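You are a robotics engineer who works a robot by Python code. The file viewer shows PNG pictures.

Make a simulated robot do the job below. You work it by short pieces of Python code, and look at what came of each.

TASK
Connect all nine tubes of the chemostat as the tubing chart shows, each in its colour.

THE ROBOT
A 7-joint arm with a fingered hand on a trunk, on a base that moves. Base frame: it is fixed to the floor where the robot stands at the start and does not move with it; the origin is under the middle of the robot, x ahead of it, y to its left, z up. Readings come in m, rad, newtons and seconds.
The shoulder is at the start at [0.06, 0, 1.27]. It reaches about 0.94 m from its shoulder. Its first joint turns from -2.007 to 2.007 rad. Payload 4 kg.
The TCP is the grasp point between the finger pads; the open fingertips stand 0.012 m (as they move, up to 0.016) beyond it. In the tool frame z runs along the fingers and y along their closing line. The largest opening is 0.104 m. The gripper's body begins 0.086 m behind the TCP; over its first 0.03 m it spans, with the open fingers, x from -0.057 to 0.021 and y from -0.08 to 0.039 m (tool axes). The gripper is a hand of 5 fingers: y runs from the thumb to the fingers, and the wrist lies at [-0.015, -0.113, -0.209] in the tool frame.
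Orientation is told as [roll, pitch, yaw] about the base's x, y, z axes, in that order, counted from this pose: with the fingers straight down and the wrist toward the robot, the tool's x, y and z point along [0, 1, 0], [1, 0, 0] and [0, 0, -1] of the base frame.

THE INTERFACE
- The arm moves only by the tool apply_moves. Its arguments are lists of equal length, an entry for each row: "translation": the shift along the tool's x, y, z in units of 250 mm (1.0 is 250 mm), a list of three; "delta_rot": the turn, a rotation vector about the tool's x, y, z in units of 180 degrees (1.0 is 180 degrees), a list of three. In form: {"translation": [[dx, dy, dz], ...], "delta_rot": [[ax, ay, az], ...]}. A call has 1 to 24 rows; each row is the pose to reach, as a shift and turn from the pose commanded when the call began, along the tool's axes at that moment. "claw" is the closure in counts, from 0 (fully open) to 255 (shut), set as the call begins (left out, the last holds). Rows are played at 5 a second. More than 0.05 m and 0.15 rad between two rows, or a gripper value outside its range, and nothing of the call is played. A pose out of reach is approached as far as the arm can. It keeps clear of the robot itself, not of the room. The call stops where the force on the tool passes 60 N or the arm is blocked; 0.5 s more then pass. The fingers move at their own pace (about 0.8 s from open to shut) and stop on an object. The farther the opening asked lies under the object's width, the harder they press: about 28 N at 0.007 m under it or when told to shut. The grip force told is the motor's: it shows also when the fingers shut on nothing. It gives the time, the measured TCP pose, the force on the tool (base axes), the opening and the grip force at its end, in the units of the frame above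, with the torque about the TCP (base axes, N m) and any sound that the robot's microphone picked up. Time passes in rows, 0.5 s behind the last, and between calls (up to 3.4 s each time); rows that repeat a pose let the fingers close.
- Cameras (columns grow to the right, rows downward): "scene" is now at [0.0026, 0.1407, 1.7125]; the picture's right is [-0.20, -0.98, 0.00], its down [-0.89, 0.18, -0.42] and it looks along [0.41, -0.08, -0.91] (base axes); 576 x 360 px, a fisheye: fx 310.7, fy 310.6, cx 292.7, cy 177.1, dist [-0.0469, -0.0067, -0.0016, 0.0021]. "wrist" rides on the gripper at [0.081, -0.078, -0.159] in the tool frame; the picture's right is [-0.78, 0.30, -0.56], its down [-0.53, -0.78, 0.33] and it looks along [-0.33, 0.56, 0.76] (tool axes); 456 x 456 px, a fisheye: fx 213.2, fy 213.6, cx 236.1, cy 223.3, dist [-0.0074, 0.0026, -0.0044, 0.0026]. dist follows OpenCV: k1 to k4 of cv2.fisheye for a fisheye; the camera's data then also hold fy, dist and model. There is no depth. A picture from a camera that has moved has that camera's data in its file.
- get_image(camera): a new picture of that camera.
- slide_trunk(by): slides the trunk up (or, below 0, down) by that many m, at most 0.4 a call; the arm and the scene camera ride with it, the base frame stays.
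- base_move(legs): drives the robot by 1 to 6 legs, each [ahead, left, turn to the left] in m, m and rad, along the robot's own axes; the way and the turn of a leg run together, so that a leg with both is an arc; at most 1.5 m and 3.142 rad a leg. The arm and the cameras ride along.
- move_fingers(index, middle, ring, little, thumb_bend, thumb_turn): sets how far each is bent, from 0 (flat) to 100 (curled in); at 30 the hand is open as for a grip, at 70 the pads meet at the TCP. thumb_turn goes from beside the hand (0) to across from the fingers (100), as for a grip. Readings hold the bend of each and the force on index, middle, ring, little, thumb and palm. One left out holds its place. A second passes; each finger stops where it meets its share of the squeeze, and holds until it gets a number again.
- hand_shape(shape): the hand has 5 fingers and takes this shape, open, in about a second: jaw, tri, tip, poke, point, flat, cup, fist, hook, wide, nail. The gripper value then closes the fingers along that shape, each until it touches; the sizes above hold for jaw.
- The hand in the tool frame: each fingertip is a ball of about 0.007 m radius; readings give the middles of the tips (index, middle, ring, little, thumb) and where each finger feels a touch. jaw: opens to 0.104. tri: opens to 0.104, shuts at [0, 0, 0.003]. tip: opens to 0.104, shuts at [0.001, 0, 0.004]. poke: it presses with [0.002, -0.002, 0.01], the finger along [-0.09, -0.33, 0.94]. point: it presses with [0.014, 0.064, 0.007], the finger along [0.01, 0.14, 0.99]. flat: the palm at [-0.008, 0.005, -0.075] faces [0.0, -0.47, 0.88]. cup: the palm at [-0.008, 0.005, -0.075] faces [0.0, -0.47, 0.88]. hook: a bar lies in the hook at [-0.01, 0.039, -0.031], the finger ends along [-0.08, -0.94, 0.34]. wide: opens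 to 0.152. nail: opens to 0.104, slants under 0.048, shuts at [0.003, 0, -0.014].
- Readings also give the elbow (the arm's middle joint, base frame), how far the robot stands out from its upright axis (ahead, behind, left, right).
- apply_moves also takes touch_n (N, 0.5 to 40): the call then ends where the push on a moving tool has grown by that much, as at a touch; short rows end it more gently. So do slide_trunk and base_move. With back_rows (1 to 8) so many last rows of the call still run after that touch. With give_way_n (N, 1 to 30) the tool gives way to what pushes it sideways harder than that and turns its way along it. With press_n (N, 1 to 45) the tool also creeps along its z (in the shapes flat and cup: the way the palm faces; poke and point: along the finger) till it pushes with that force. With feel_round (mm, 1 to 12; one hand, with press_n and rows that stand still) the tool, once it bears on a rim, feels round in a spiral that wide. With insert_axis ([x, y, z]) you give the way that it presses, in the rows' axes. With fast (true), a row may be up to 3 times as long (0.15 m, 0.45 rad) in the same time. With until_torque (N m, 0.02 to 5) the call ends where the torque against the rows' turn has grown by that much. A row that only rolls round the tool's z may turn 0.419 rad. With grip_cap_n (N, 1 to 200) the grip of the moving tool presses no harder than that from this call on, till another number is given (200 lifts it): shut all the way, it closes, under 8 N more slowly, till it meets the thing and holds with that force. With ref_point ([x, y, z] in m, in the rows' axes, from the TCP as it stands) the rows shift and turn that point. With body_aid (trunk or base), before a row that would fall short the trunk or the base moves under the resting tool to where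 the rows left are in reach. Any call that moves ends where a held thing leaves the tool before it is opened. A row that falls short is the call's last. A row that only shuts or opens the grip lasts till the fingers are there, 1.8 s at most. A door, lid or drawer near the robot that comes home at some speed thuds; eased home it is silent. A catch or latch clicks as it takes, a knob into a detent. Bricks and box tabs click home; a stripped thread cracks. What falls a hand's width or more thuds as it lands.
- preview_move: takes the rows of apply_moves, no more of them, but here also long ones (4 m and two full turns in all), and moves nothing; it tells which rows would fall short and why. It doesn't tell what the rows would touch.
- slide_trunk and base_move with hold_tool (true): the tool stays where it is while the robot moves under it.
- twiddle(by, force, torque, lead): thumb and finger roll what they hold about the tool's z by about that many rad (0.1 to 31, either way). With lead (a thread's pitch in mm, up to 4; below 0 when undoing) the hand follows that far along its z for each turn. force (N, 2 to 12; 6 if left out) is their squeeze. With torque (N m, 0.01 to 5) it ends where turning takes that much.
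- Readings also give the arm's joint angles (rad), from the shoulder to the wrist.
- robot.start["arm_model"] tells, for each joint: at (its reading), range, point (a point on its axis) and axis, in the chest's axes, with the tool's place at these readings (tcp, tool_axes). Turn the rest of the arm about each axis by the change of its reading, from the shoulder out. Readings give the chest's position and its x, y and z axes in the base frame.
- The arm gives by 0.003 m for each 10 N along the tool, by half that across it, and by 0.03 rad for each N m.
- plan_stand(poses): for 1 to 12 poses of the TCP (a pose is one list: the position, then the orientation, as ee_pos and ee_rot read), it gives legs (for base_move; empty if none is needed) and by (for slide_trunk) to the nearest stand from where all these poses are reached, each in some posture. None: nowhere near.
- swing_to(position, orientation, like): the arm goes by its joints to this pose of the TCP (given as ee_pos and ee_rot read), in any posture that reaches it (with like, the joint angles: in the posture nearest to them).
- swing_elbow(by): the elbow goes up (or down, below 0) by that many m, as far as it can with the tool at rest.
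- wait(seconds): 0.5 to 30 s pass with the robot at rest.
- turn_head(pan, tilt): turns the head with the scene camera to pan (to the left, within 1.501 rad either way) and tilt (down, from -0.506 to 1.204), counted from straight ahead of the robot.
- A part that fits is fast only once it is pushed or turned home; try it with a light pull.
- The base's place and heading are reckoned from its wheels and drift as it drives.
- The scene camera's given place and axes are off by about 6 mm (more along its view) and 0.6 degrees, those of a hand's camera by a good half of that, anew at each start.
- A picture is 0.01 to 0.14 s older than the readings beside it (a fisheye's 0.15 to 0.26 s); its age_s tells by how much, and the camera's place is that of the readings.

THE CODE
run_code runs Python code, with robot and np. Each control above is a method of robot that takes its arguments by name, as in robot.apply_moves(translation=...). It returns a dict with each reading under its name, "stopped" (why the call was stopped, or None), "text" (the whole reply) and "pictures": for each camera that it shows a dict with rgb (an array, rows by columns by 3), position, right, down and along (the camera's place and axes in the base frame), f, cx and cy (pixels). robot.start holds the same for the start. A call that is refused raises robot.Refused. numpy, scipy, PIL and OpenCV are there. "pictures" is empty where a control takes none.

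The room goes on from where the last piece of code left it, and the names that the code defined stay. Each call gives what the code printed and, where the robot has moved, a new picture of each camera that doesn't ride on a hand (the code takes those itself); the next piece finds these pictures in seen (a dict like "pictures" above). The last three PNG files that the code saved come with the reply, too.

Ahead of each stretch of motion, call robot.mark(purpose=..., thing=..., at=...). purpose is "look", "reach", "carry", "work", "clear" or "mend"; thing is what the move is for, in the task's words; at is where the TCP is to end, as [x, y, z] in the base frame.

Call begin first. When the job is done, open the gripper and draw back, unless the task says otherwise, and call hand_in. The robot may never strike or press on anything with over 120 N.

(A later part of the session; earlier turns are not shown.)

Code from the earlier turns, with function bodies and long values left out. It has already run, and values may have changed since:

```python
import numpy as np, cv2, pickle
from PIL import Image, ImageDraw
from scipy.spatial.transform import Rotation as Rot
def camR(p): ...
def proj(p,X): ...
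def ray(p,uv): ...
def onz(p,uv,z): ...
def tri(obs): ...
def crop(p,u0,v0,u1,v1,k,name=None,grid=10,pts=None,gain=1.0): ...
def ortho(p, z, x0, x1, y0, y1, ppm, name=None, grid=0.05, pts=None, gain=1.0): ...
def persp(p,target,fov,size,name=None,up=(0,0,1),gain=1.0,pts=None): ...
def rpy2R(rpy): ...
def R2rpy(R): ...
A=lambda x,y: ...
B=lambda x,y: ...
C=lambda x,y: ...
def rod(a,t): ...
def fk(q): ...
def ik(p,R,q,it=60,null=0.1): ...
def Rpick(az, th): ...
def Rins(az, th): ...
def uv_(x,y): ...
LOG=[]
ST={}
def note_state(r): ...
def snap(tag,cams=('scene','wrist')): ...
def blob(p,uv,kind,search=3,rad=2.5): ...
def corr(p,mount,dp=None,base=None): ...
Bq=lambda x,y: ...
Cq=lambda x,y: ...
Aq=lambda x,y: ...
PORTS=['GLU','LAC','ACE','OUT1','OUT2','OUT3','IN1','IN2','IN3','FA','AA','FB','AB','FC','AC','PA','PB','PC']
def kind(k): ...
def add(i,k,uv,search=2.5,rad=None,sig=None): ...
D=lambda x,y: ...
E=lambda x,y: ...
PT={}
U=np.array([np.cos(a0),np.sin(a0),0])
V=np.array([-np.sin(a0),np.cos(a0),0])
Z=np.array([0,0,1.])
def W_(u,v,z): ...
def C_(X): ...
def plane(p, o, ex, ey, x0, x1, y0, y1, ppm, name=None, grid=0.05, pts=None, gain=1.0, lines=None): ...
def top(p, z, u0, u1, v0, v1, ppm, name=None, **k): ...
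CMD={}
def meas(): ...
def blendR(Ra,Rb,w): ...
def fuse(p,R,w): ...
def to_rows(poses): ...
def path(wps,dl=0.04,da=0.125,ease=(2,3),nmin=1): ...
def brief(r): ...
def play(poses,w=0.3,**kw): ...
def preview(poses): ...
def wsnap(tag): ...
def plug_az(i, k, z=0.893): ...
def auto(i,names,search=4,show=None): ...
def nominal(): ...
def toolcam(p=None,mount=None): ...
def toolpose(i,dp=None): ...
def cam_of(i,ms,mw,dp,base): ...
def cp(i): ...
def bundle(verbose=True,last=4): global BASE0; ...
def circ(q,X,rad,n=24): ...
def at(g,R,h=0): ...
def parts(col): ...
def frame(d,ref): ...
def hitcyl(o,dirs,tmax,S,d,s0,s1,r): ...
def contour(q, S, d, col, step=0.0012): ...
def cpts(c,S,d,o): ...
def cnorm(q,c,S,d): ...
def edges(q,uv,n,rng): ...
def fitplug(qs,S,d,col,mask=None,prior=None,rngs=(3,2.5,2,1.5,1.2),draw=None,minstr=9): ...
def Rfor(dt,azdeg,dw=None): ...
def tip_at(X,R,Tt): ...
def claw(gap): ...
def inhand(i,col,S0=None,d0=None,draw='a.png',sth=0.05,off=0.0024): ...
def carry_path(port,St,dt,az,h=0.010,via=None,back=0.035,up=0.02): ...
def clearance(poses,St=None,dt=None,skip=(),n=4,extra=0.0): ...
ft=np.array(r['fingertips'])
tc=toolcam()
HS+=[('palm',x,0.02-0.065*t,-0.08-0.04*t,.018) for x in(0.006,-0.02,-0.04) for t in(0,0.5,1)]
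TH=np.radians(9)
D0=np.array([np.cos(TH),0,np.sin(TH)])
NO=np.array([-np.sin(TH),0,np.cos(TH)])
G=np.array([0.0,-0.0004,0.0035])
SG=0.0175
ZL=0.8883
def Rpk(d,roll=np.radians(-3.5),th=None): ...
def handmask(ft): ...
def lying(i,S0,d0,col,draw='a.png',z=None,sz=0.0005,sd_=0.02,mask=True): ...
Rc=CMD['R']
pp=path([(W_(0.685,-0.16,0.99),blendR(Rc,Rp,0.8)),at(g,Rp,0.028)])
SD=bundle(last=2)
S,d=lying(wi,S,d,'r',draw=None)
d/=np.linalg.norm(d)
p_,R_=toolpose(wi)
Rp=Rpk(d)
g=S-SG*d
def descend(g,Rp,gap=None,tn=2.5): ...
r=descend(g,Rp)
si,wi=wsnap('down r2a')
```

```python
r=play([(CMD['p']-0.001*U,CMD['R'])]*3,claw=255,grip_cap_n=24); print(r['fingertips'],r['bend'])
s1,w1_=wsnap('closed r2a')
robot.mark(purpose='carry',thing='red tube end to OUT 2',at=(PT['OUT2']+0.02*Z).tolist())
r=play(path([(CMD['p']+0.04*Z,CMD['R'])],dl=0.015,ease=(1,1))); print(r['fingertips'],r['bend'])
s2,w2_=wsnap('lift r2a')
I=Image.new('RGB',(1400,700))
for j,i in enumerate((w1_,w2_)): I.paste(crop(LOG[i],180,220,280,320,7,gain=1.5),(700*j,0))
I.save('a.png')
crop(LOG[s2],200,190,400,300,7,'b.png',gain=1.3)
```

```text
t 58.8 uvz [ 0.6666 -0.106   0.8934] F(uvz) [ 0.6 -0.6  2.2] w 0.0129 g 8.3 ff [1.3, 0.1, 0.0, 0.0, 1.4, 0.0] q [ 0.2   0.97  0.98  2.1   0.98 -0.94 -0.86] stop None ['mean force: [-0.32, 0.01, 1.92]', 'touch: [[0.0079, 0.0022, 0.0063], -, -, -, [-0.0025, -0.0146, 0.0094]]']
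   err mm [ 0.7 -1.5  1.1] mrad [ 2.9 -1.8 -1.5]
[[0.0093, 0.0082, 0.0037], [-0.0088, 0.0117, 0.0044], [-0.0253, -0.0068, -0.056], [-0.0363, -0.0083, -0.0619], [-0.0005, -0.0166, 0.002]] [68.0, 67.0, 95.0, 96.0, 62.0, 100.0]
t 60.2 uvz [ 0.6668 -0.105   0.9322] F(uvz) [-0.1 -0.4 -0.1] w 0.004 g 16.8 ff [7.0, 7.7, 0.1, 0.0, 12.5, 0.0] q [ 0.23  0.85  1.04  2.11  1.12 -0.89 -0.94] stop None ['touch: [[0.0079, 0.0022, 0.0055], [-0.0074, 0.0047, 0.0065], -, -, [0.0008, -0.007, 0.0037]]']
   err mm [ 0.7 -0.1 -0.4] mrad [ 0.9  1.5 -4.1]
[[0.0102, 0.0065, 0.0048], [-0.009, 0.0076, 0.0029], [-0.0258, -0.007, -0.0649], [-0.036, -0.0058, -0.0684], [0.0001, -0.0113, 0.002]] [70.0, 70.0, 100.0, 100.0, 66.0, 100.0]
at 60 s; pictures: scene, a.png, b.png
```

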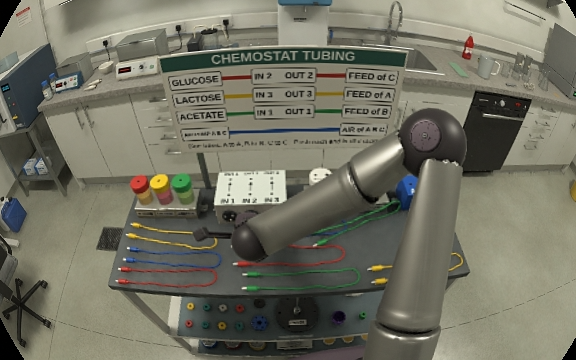

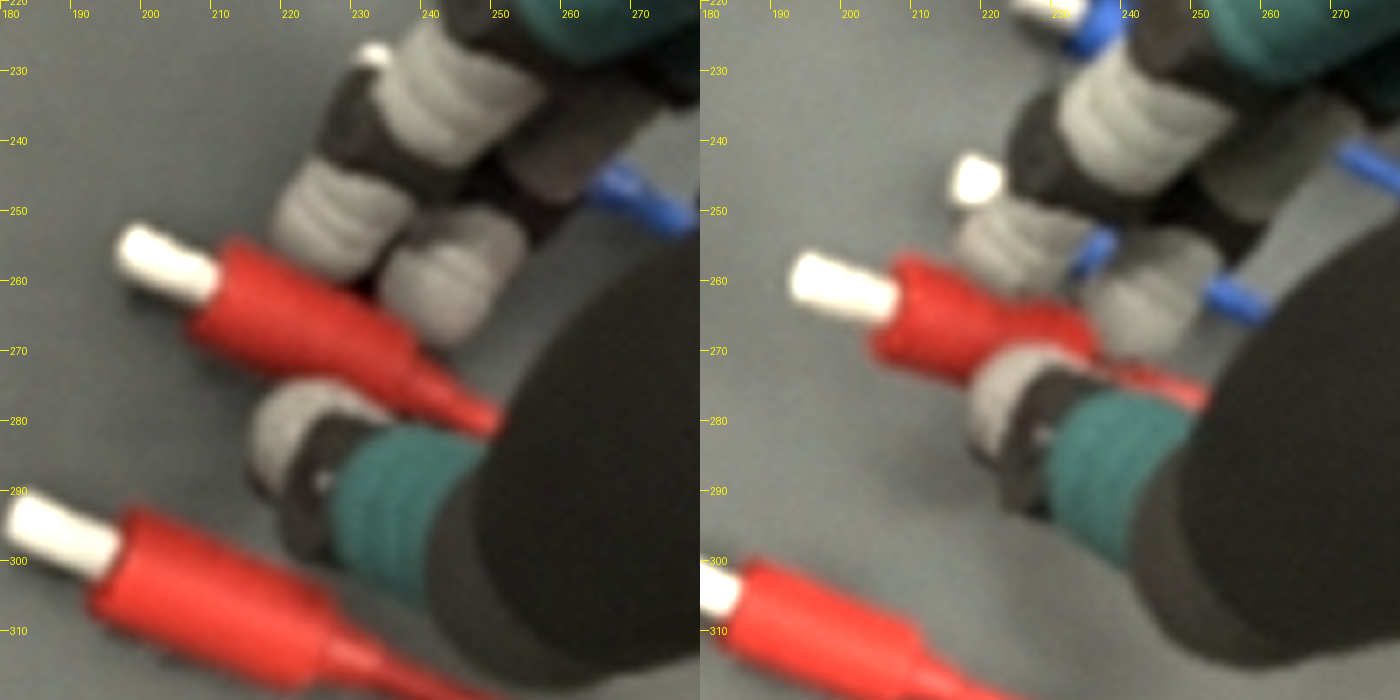

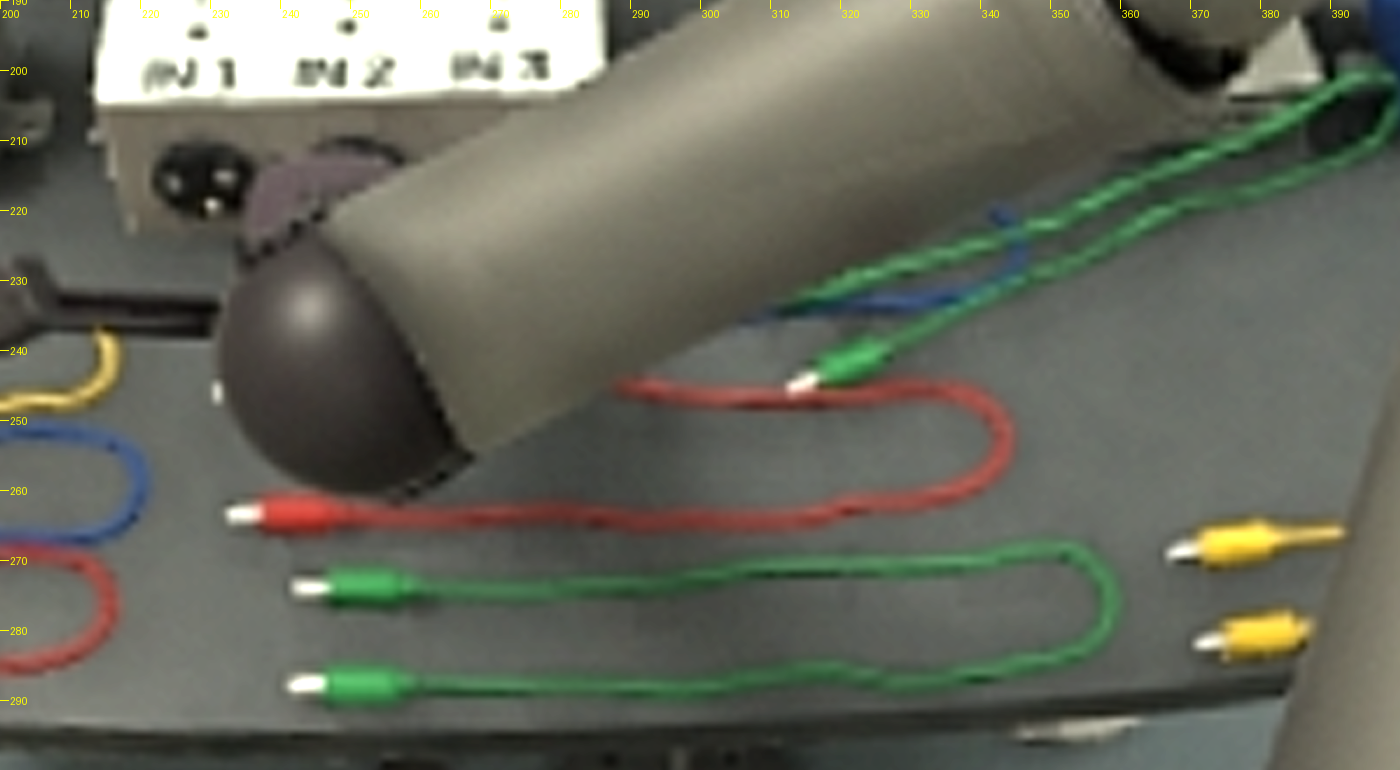

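```python
def inhand(i,col,S0=None,d0=None,draw='a.png',sth=0.06,off=0.0015,soff=0.0012,dref=None):
    ft=np.array(LOG[i]['st']['fingertips']); mid=((ft[0]+ft[1])/2+ft[4])/2+[0,0.0005,0]
    P0=mid+off*NO
    d0=D0 if d0 is None else d0; dref=D0 if dref is None else dref
    if S0 is None: S0=P0+SG*d0
    def prior(S,d):
        e=(S-P0)-((S-P0)@d)*d
        return np.array([e[1]/0.0007,e@NO/soff,(d@NO-dref@NO)/sth])*0.7
    S,d,sd,c=fitplug([toolcam(LOG[i])],S0,d0,col,mask=handmask(ft),prior=prior,draw=draw,rngs=(4,3,2.5,2,1.5,1.2))
    e=(S-mid)-((S-mid)@d)*d
    print('S',S,'d',d,'tilt %.1f yaw %.1f'%(np.degrees(np.arctan2(d[2],d[0])),np.degrees(np.arcsin(d[1]))),'out %.1f mm'%((S-P0)@d*1000),'off %.1f y %.1f'%(e@NO*1000,e[1]*1000),'cost %.2f'%c)
    return S,d
inhand(w1_,'r',soff=0.005,draw=None)
d1=np.array([0.98,-0.14,0.15]); St,dt=inhand(w2_,'r',S0=np.array([0.021,-0.005,0.009]),d0=d1,soff=0.005)
r=note_state(robot.wait(seconds=1.0)); brief(r); print(r['fingertips'],r['bend'])
s3,w3_=wsnap('held r2a')
St,dt=inhand(w3_,'r',S0=St,d0=dt,soff=0.005,draw='b.png')
```

```text
S [ 0.0173 -0.0029  0.0084] d [ 0.9561 -0.0391  0.2905] tilt 16.9 yaw -2.2 out 18.0 mm off 0.1 y 0.7 cost 0.44
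S [ 0.0171 -0.0052  0.0136] d [ 0.975  -0.1339  0.1776] tilt 10.3 yaw -7.7 out 18.7 mm off 7.4 y -1.0 cost 0.38
t 61.4 uvz [ 0.6668 -0.105   0.9322] F(uvz) [-0.1  0.4  0. ] w 0.0 g 21.2 ff [0.0, 0.1, 0.0, 0.0, 0.1, 0.0] q [ 0.23  0.85  1.04  2.11  1.12 -0.89 -0.94] stop None ['mean force: [0.07, -0.18, 0.02]']
[[0.0099, 0.0018, 0.0041], [-0.0112, -0.0032, 0.0001], [-0.0248, -0.0046, -0.0652], [-0.037, -0.0066, -0.0697], [0.0, 0.0002, -0.0003]] [71.0, 73.0, 100.0, 100.0, 71.0, 100.0]
S [ 0.0219 -0.0156  0.0068] d [ 0.8163 -0.563   0.1295] tilt 9.0 yaw -34.3 out 27.8 mm off 2.3 y -0.2 cost 0.32
at 61 s; pictures: scene, a.png, b.png
```

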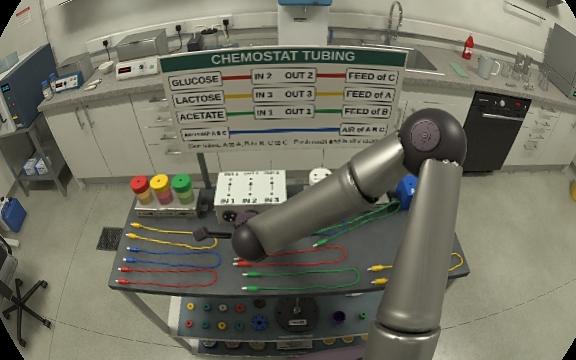

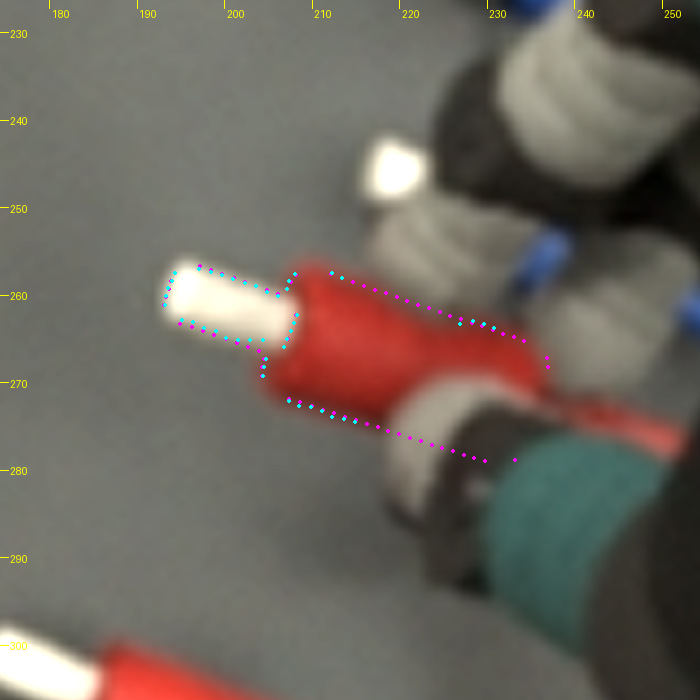

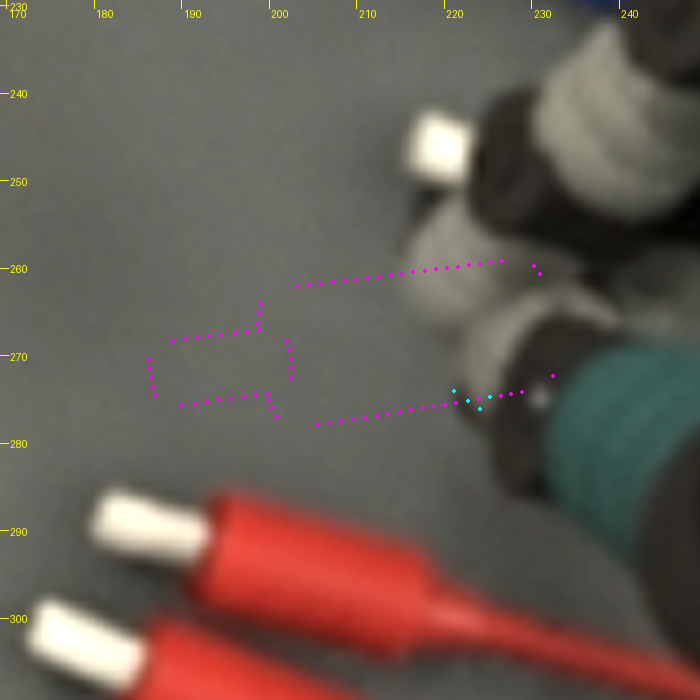

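```python
r=note_state(robot.wait(seconds=0.5))
si,wi=wsnap('after r2a')
top(cp(wi),0.887,0.53,0.78,-0.22,0.03,4400,'a.png',grid=0.01,gain=1.3)
top(cp(si),0.886,0.52,0.82,-0.75,0.3,1350,'b.png',gain=1.2)
```

```text
at 62 s; pictures: scene, a.png, b.png
```

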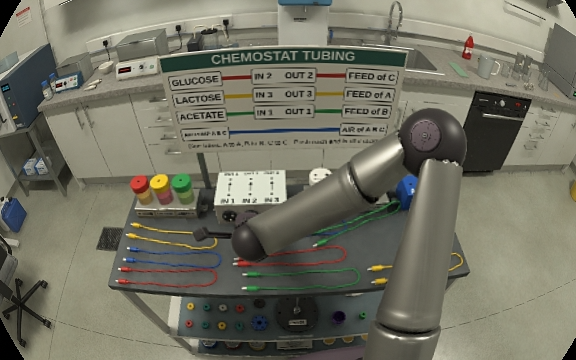

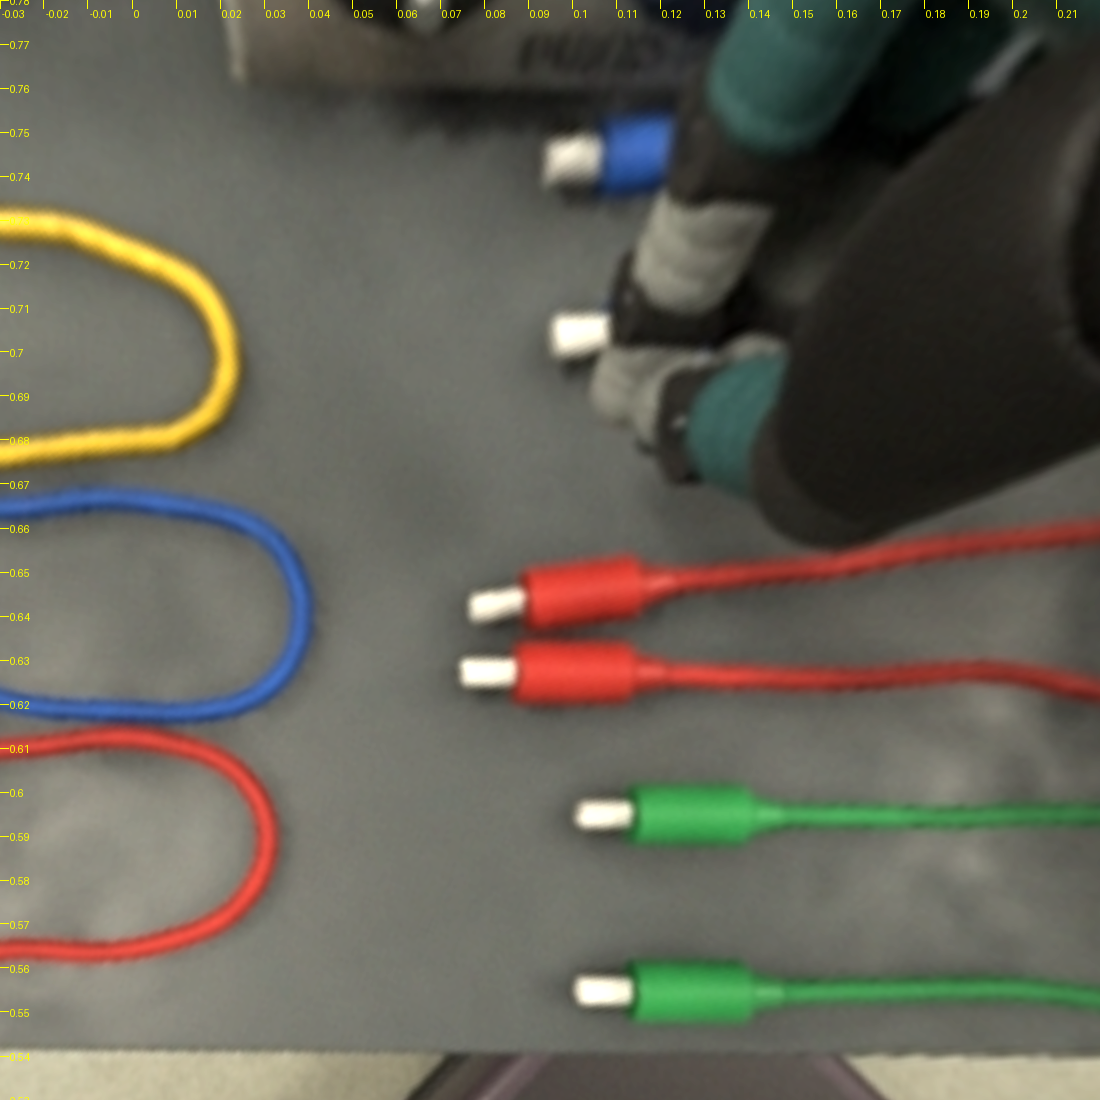

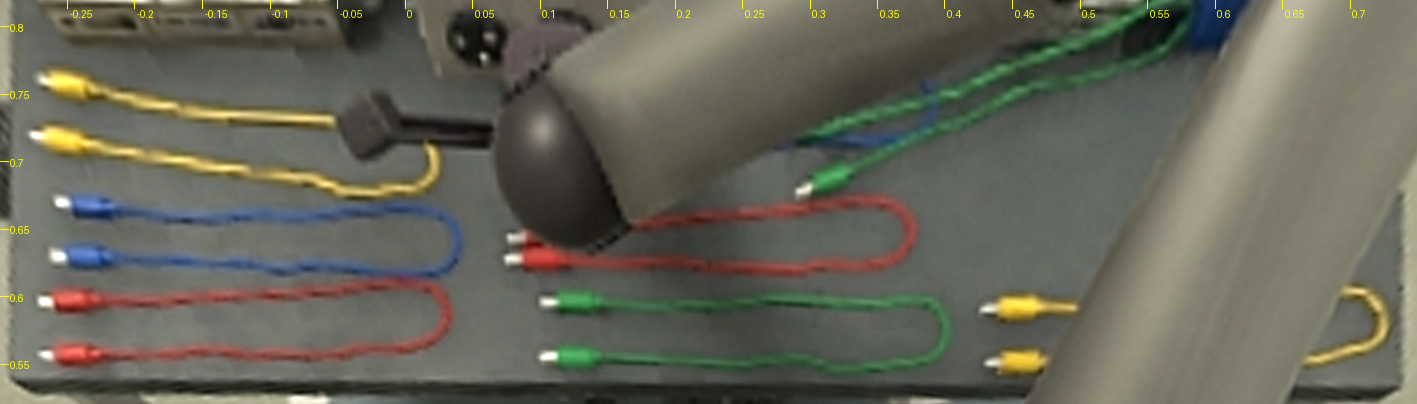

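```python
SG=0.015
robot.mark(purpose='mend',thing='red tube, first end',at=W_(0.662,-0.104,0.893).tolist())
p_,R_=toolpose(wi); fuse(p_,R_,0.7)
Rp=Rpk(V,roll=np.radians(-2.0))
land=W_(0.6515,-0.142,0.8905)
pp=path([at(land,Rp,0.02),at(land,Rp,0.0)],dl=0.014,ease=(1,3))
r=play(pp,claw=claw(0.011),grip_cap_n=18); print(r['fingertips'])
r=play(path([at(land+0.018*U,Rp,0.0)],dl=0.007,ease=(1,1)))
si,wi=wsnap('parted r2a')
top(cp(wi),0.888,0.58,0.72,-0.19,-0.05,7000,'a.png',grid=0.01,gain=1.3)
```

```text
t 63.7 uvz [ 0.6515 -0.1434  0.8947] F(uvz) [-0.4  0.4 -0.4] w 0.0107 g 0.1 ff [0.0, 0.2, 0.0, 0.0, 0.0, 0.0] q [ 0.32  0.92  0.99  2.2   0.95 -0.87 -0.87] stop None []
   err mm [-0.3 -0.8  0.7] mrad [ 1.6 -1.6  7. ]
[[0.0087, 0.0117, 0.0046], [-0.0078, 0.0132, 0.0041], [-0.0249, -0.0066, -0.0559], [-0.0356, -0.0085, -0.0612], [-0.0003, -0.0132, 0.0024]]
t 64.8 uvz [ 0.6693 -0.1417  0.8944] F(uvz) [-0.7  0.1 -0.8] w 0.0107 g 0.0 ff [0.0, 0.0, 0.1, 0.1, 0.1, 0.1] q [ 0.31  0.92  0.97  2.15  0.96 -0.83 -0.91] stop None []
   err mm [-0.5  0.8  0.4] mrad [ 1.6 -1.6  7. ]
at 65 s; pictures: scene, a.png
```

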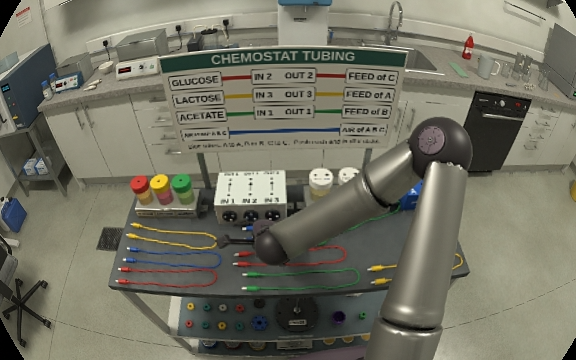

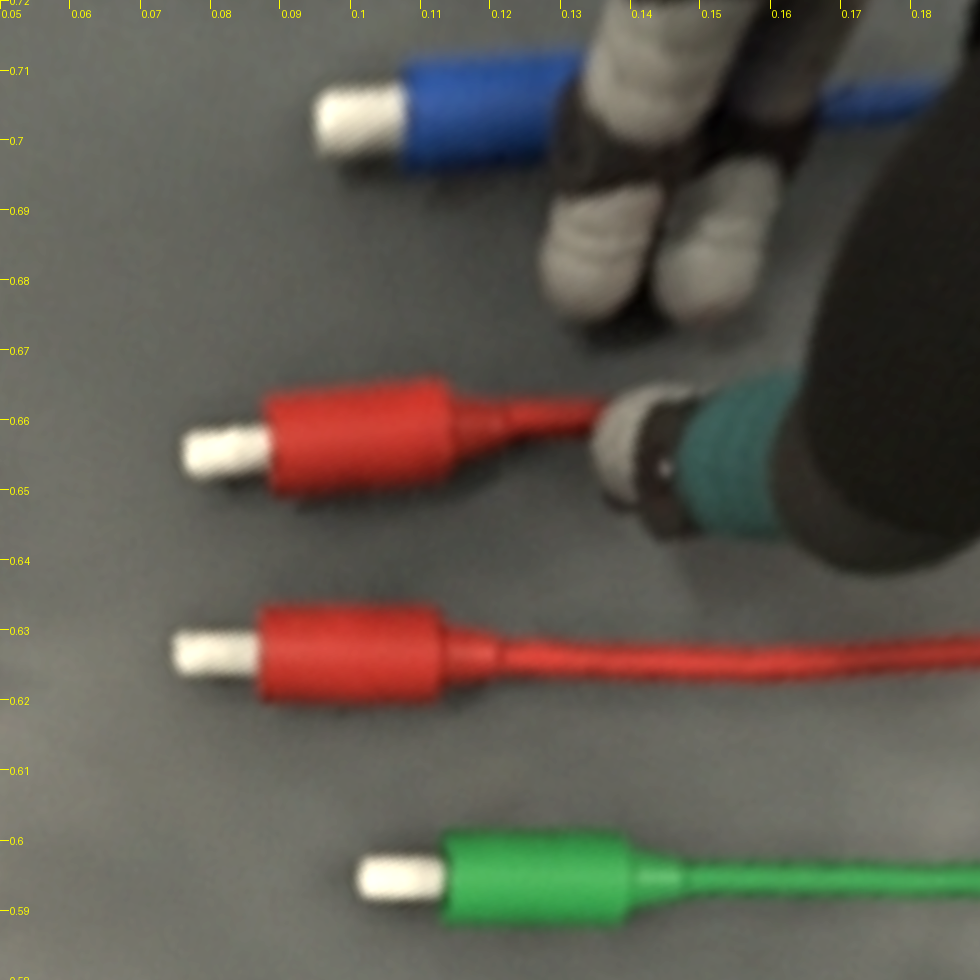

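```python
S,d=lying(wi,W_(0.6565,-0.0885,ZL),np.cos(np.radians(5))*V-np.sin(np.radians(5))*U,'r',draw=None); d[2]=0; d/=np.linalg.norm(d)
p_,R_=toolpose(wi); fuse(p_,R_,0.6)
Rp=Rpk(d,roll=np.radians(-2.0)); n_=np.cross(d,Z)
g=S-SG*d; g[2]=0.8903
pp=path([at(g-0.026*d+0.002*n_,Rp,0.0003),at(g+0.0008*n_,Rp,0.0)],dl=0.009,ease=(1,2))
r=play(pp,claw=claw(0.018)); print(r['fingertips'])
si,wi=wsnap('down r2a')
top(cp(wi),0.888,0.61,0.71,-0.16,-0.06,7000,'a.png',grid=0.01,gain=1.3,pts=[meas()[0]+meas()[1]@np.array(t) for t in r['fingertips']])
```

```text
lying S [ 0.6563 -0.0883  0.8879] az 96.1 el 0.2 cost 0.37
t 66.7 uvz [ 0.66   -0.1038  0.8941] F(uvz) [ 0.3 -0.3  0.1] w 0.0177 g 0.0 ff [0.0, 0.0, 0.1, 0.1, 0.0, 0.0] q [ 0.24  0.94  0.98  2.11  0.99 -0.83 -0.96] stop None []
   err mm [ 1.  -0.1  0.3] mrad [-4.5 -0.2 -8.7]
[[0.0089, 0.0154, 0.0039], [-0.0075, 0.016, 0.0037], [-0.0249, -0.0066, -0.0559], [-0.0356, -0.0085, -0.0612], [0.0004, -0.0168, 0.0031]]
at 67 s; pictures: scene, a.png
```

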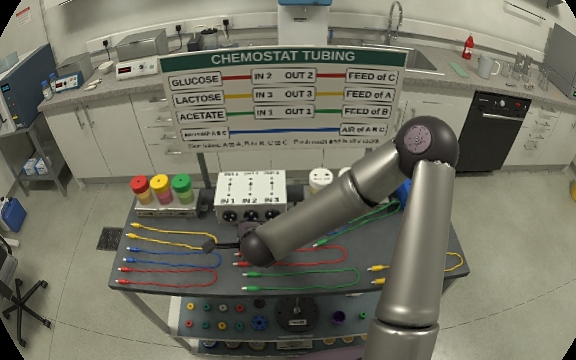

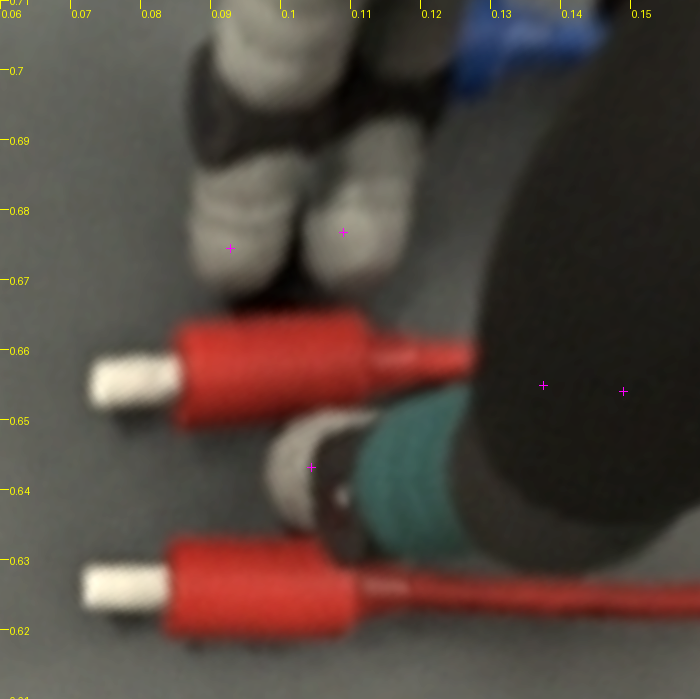

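```python
S,d=lying(wi,W_(0.6563,-0.0855,ZL),d,'r',draw=None); d[2]=0; d/=np.linalg.norm(d)
p_,R_=toolpose(wi); fuse(p_,R_,0.6)
Rp=Rpk(d,roll=np.radians(-2.0)); g=S-0.0148*d; g[2]=0.8898
print(C_(g-(CMD['p']+CMD['R']@G))*1000)
r=play([at(g,Rp)]*2)
r=play([at(g,Rp)]*5,claw=255,grip_cap_n=18); print(r['fingertips'],r['bend'])
s1,w1_=wsnap('closed r2a')
St,dt=inhand(w1_,'r',soff=0.005)
```

```text
lying S [ 0.6564 -0.0853  0.8879] az 94.0 el -1.2 cost 0.48
[-1.7282  2.8229 -0.8582]
t 67.4 uvz [ 0.6578 -0.1008  0.8945] F(uvz) [0.7 0.8 0.5] w 0.0177 g 0.1 ff [0.0, 0.0, 0.0, 0.1, 0.0, 0.0] q [ 0.22  0.95  0.98  2.11  1.   -0.86 -0.94] stop None []
   err mm [ 0.1 -0.3  1.2] mrad [-3.1  1.7 -0.3]
t 69.0 uvz [ 0.6577 -0.1012  0.8944] F(uvz) [1.3 0.6 2.8] w 0.0054 g 17.5 ff [6.9, 8.8, 0.0, 0.0, 16.5, 0.0] q [ 0.22  0.95  0.98  2.11  1.   -0.86 -0.94] stop None ['mean force: [0.28, 0.11, 2.06]', 'touch: [[0.0077, 0.005, 0.0051], [-0.0079, 0.0056, 0.0064], -, -, [-0.0004, -0.0072, 0.0049]]']
   err mm [-0.  -0.6  1.1] mrad [-3.1  1.7 -0.3]
[[0.0081, 0.0086, 0.0038], [-0.0059, 0.0098, 0.0045], [-0.0245, -0.0072, -0.061], [-0.0356, -0.0071, -0.0669], [0.0, -0.0115, 0.0026]] [69.0, 68.0, 99.0, 100.0, 67.0, 100.0]
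S [ 0.0101 -0.0004  0.0127] d [0.9687 0.0533 0.2423] tilt 14.0 yaw 3.1 out 11.3 mm off 6.7 y -0.4 cost 0.21
at 69 s; pictures: scene, a.png
```

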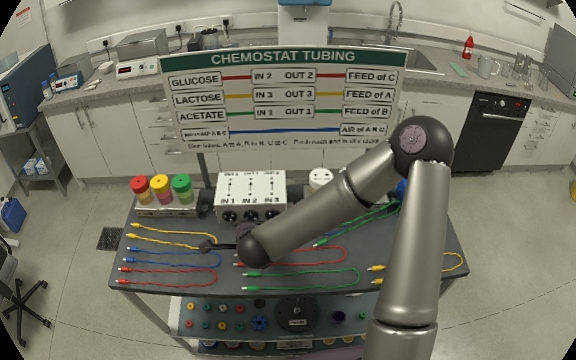

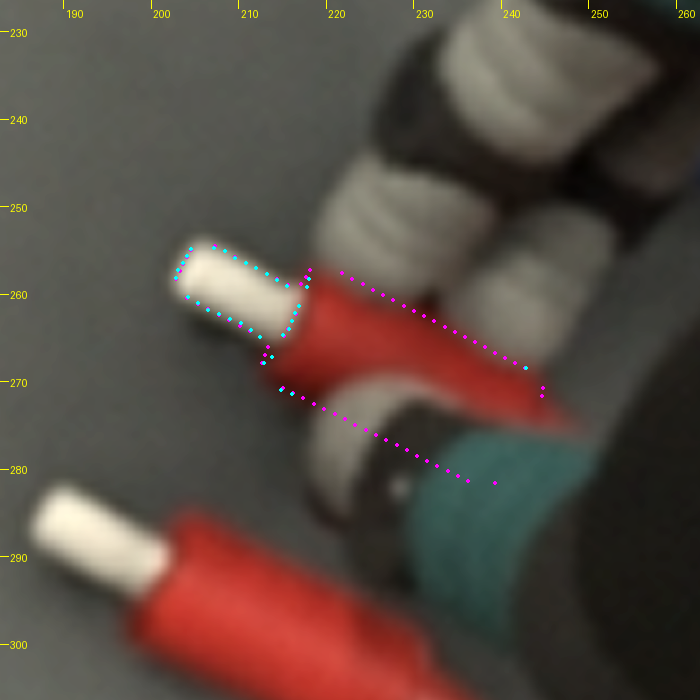

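```python
def gapnow():
    ft=np.array(ST['fingertips']); return round(((ft[0,1]+ft[1,1])/2-ft[4,1])*1000,1)
robot.mark(purpose='carry',thing='red tube end to OUT 2',at=(PT['OUT2']+0.02*Z).tolist())
r=play(path([(CMD['p']+0.012*Z,CMD['R'])],dl=0.006,ease=(1,1))); print(gapnow(),r['fingertips'])
s2,w2_=wsnap('lift r2a')
r=note_state(robot.wait(seconds=2.0)); brief(r); print(gapnow(),r['fingertips'])
s3,w3_=wsnap('held r2a')
I=Image.new('RGB',(1440,480))
for j,i in enumerate((w1_,w2_,w3_)): I.paste(crop(LOG[i],190,230,270,310,6,gain=1.5),(480*j,0))
I.save('a.png')
for i in (w1_,w2_,w3_): print(blob(LOG[i],(209,260),'white',6,8))
```

```text
t 70.3 uvz [ 0.6573 -0.1     0.9057] F(uvz) [ 0.   0.1 -0.2] w 0.0053 g 17.7 ff [6.7, 8.1, 0.0, 0.0, 15.3, 0.1] q [ 0.22  0.91  1.    2.11  1.04 -0.84 -0.96] stop None ['touch: [[0.0081, 0.0054, 0.0051], [-0.0075, 0.0052, 0.0063], -, -, [0.0001, -0.0068, 0.005]]']
   err mm [-0.4  0.7  0.1] mrad [-2.2  1.2 -0.2]
20.8 [[0.0081, 0.0086, 0.0038], [-0.0073, 0.0101, 0.0038], [-0.0253, -0.0031, -0.0661], [-0.0376, -0.0053, -0.0709], [0.0, -0.0115, 0.0026]]
t 72.3 uvz [ 0.6573 -0.1003  0.9057] F(uvz) [0.2 0.3 0.1] w 0.0053 g 17.7 ff [6.9, 8.1, 0.1, 0.0, 15.2, 0.0] q [ 0.22  0.91  1.    2.11  1.04 -0.84 -0.96] stop None ['mean force: [0.1, 0.26, -0.12]', 'touch: [[0.0083, 0.0045, 0.005], [-0.0082, 0.0051, 0.0061], -, -, [0.0004, -0.0059, 0.0053]]']
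20.8 [[0.0081, 0.0086, 0.0038], [-0.0073, 0.0101, 0.0038], [-0.0253, -0.0031, -0.0661], [-0.0376, -0.0053, -0.0709], [0.0, -0.0115, 0.0026]]
(array([209.7584, 259.3082]), np.float64(116.0))
(array([210.0093, 259.0958]), np.float64(116.0))
(array([209.9609, 259.0506]), np.float64(114.0))
at 72 s; pictures: scene, a.png
```

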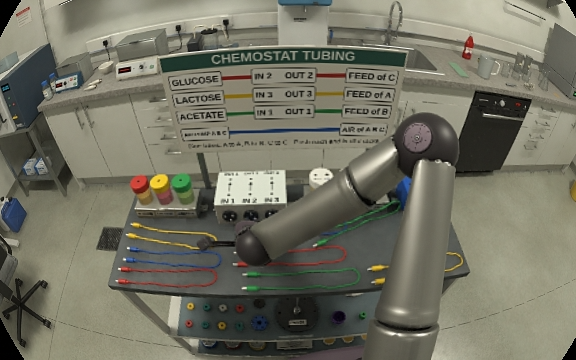

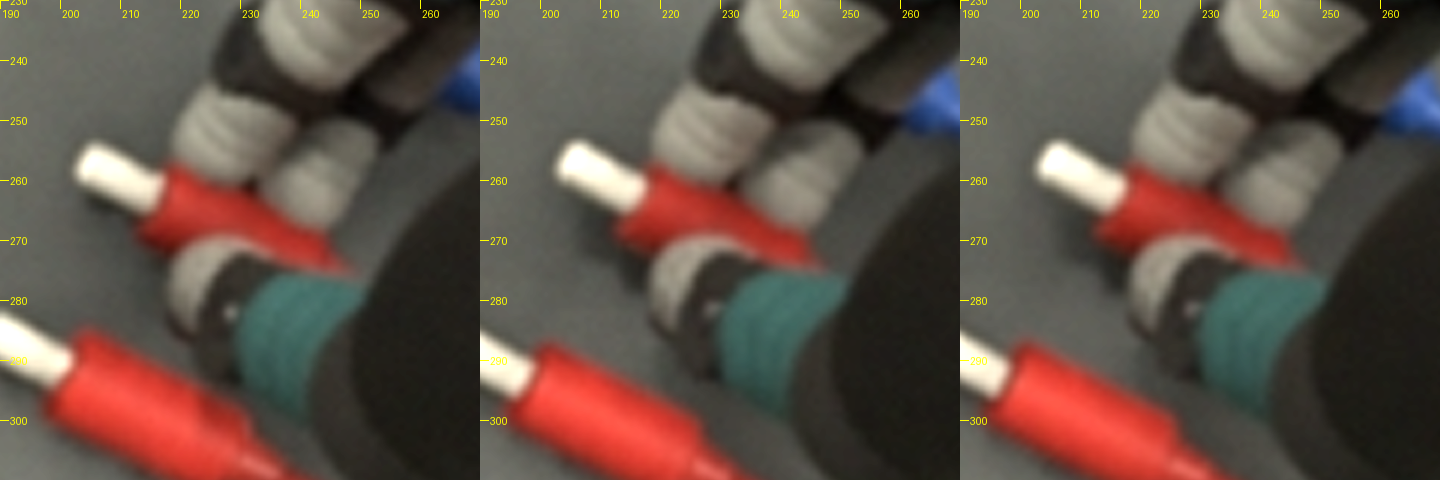

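```python
S,d=lying(w1_,S,d,'r',draw=None); p_,R_=toolpose(w1_)
St=(S-p_)@R_; dt=d@R_; print('from table',St,dt)
St,dt=inhand(w3_,'r',S0=St,d0=dt,draw=None,off=0.002,soff=0.0008)
Ri=Rfor(dt,-45); Rc=CMD['R']; Rmid=blendR(Rc,Ri,0.5)
pp=path([(W_(0.69,-0.105,1.0),Rmid)],ease=(2,2))
clearance(pp,St,dt); r=preview(pp)
r=play(pp); print(gapnow(),r['fingertips'],r['torque'])
si,wi=wsnap('mid r2a')
crop(LOG[wi],0,0,456,456,2.2,'a.png',grid=20,gain=1.2)
crop(LOG[si],180,120,440,310,5,'b.png',gain=1.3)
print(blob(LOG[wi],(209,260),'white',6,8))
```

```text
lying S [ 0.6549 -0.088   0.8878] az 92.7 el -1.1 cost 0.39
from table [ 0.0116 -0.0022  0.0086] [0.9845 0.0234 0.1737]
S [ 0.0112 -0.0016  0.0091] d [0.972  0.0387 0.2317] tilt 13.4 yaw 2.2 out 11.8 mm off 3.2 y -1.5 cost 0.46
clearance: ['table/plug row0 14mm', 'pump/mpip row3 55mm', 'brack/ipip row3 154mm', 'bA/iprox row8 157mm']
9 rows; every row is in reach
fingertips at the last pose, as now bent (base frame): [[0.683, 0.167, 0.993], [0.693, 0.157, 1.002], [0.658, 0.157, 1.067], [0.662, 0.15, 1.078], [0.674, 0.147, 0.996]]
t 74.5 uvz [ 0.6899 -0.1047  1.0002] F(uvz) [-0.1  0.   0. ] w 0.0051 g 18.7 ff [6.2, 7.8, 0.0, 0.0, 14.2, 0.1] q [-0.1   0.7   0.9   1.98  1.3  -1.17 -1.68] stop None ['touch: [[0.0079, 0.0043, 0.0052], [-0.0091, 0.005, 0.006], -, -, [-0.0014, -0.0068, 0.0051]]']
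   err mm [-0.1  0.3  0.2] mrad [3.7 3.3 1.7]
20.2 [[0.0081, 0.0086, 0.0038], [-0.0089, 0.0093, 0.0042], [-0.0253, -0.0031, -0.0661], [-0.0376, -0.0053, -0.0709], [-0.0005, -0.0113, 0.0029]] [0.0, 0.02, -0.02]
(array([209.0131, 260.4172]), np.float64(63.0))
at 76 s; pictures: scene, a.png, b.png
```

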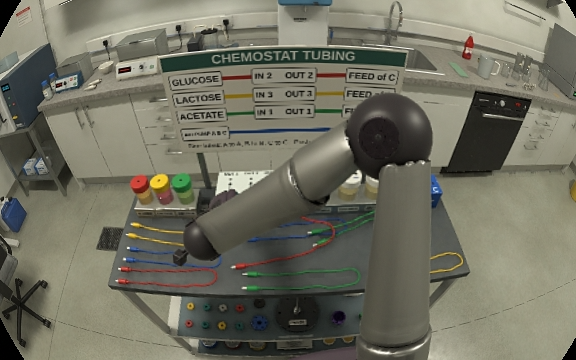

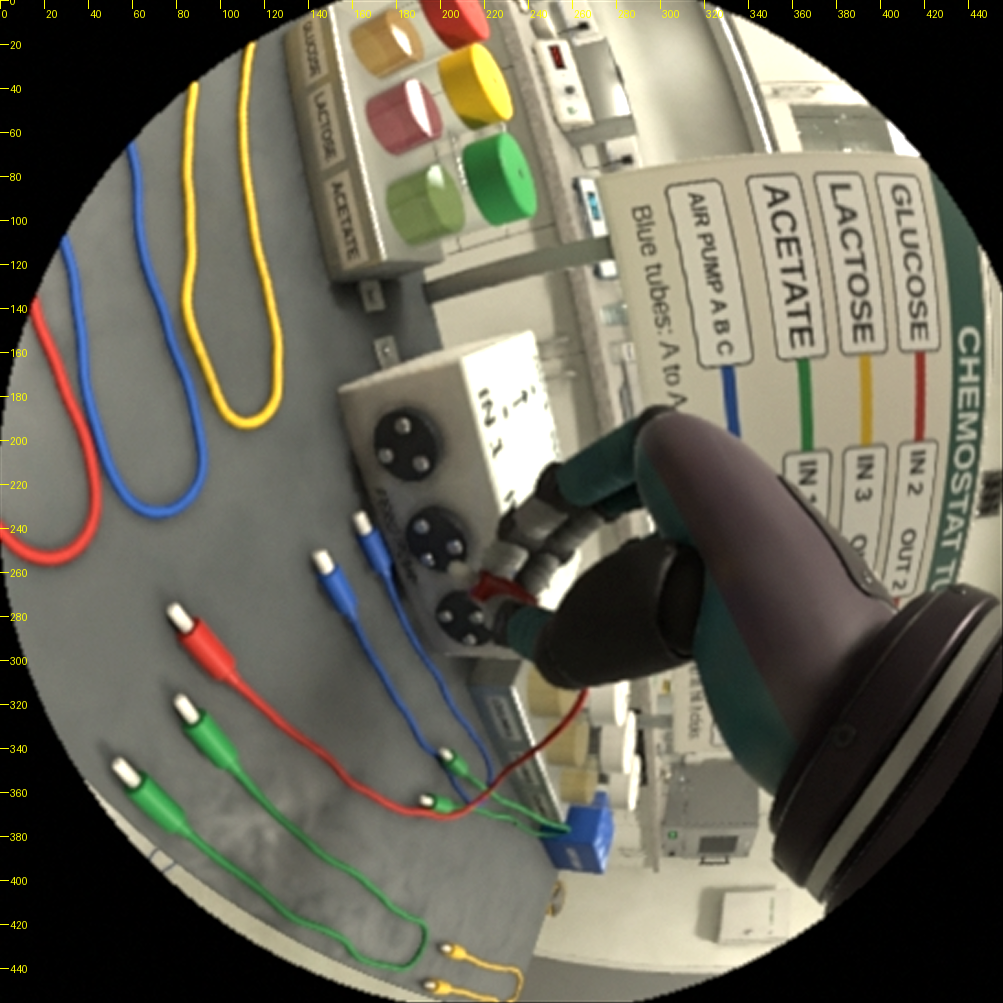

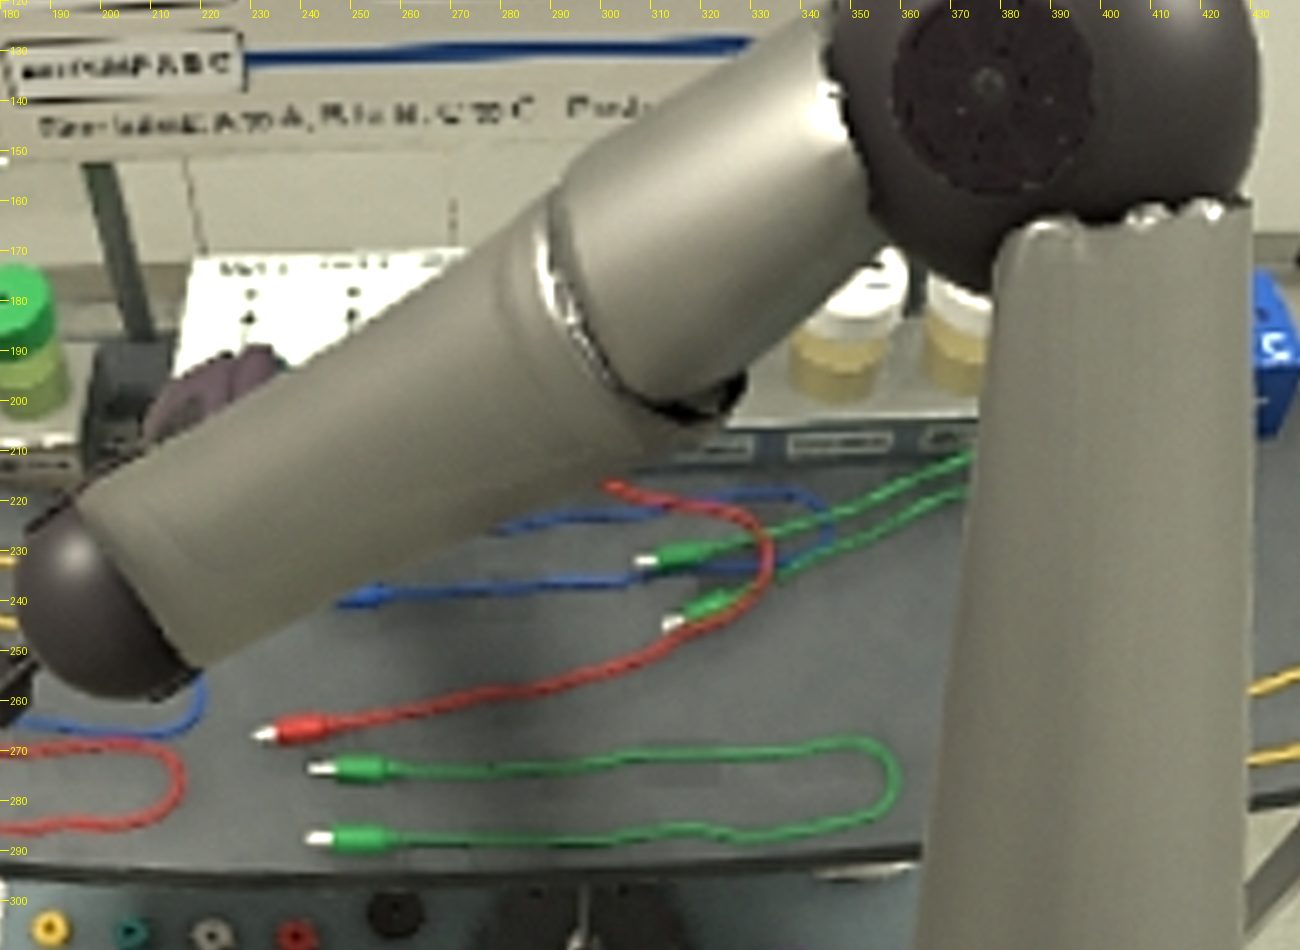

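```python
St=np.array([0.0114,-0.0021,0.0088]); dt=np.array([0.982,0.01,0.19]); dt/=np.linalg.norm(dt)
Tt=St+0.0125*dt; Ri=Rfor(dt,-45); Rc=CMD['R']
goal=tip_at(PT['OUT2']+0.014*Z,Ri,Tt)
pp=path([(W_(0.775,-0.105,1.035),blendR(Rc,Ri,0.7)),(goal[0]+0.012*Z-0.02*U,Ri),goal],ease=(2,3),dl=0.03,da=0.11)
clearance(pp,St,dt,n=5); clearance([tip_at(PT['OUT2']-0.009*Z,Ri,Tt)],n=5); r=preview(pp)
if 'every row is in reach' in r['text']:
    r=play(pp); print(gapnow(),r['fingertips'],r['torque'])
    si,wi=wsnap('hover OUT2')
    crop(LOG[wi],0,0,456,456,2.2,'a.png',grid=20,gain=1.2,pts=proj(cp(wi),[PT[k] for k in PORTS]))
    crop(LOG[si],150,90,440,310,4.5,'b.png',gain=1.3)
    crop(LOG[wi],175,220,265,310,10,'c.png',gain=1.5,pts=proj(cp(wi),[PT[k] for k in PORTS]))
```

```text
clearance: ['pump/plugtip row11 14mm', 'chart/mtip row11 26mm', 'table/cam row11 51mm', 'post2/mmcp row11 77mm', 'bA/palm row11 78mm']
clearance: ['pump/itip row0 0mm', 'table/cam row0 28mm', 'chart/rpip row0 39mm', 'bA/palm row0 76mm', 'post2/mmcp row0 77mm']
12 rows; every row is in reach
fingertips at the last pose, as now bent (base frame): [[0.842, 0.211, 0.999], [0.845, 0.209, 1.016], [0.789, 0.221, 1.044], [0.786, 0.222, 1.055], [0.839, 0.201, 1.008]]
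t 78.5 uvz [ 0.6907 -0.1059  1.0008] F(uvz) [ 0.4 -0.9  0.5] w 0.0001 g 17.8 ff [0.0, 0.0, 0.1, 0.1, 0.1, 0.1] q [-0.1   0.7   0.9   1.98  1.3  -1.17 -1.68] stop stopped in row 1: the held thing left the tool; the commanded pose is now the measured one ['stopped in row 1: the held thing left the tool; the commanded pose is now the measured one']
3.7 [[0.0103, 0.003, 0.0025], [-0.0072, 0.0012, 0.0023], [-0.0247, -0.0072, -0.0598], [-0.0358, -0.0071, -0.0666], [0.0018, -0.0016, 0.0019]] [0.01, 0.01, -0.01]
at 79 s; pictures: scene, a.png, b.png, c.png
```

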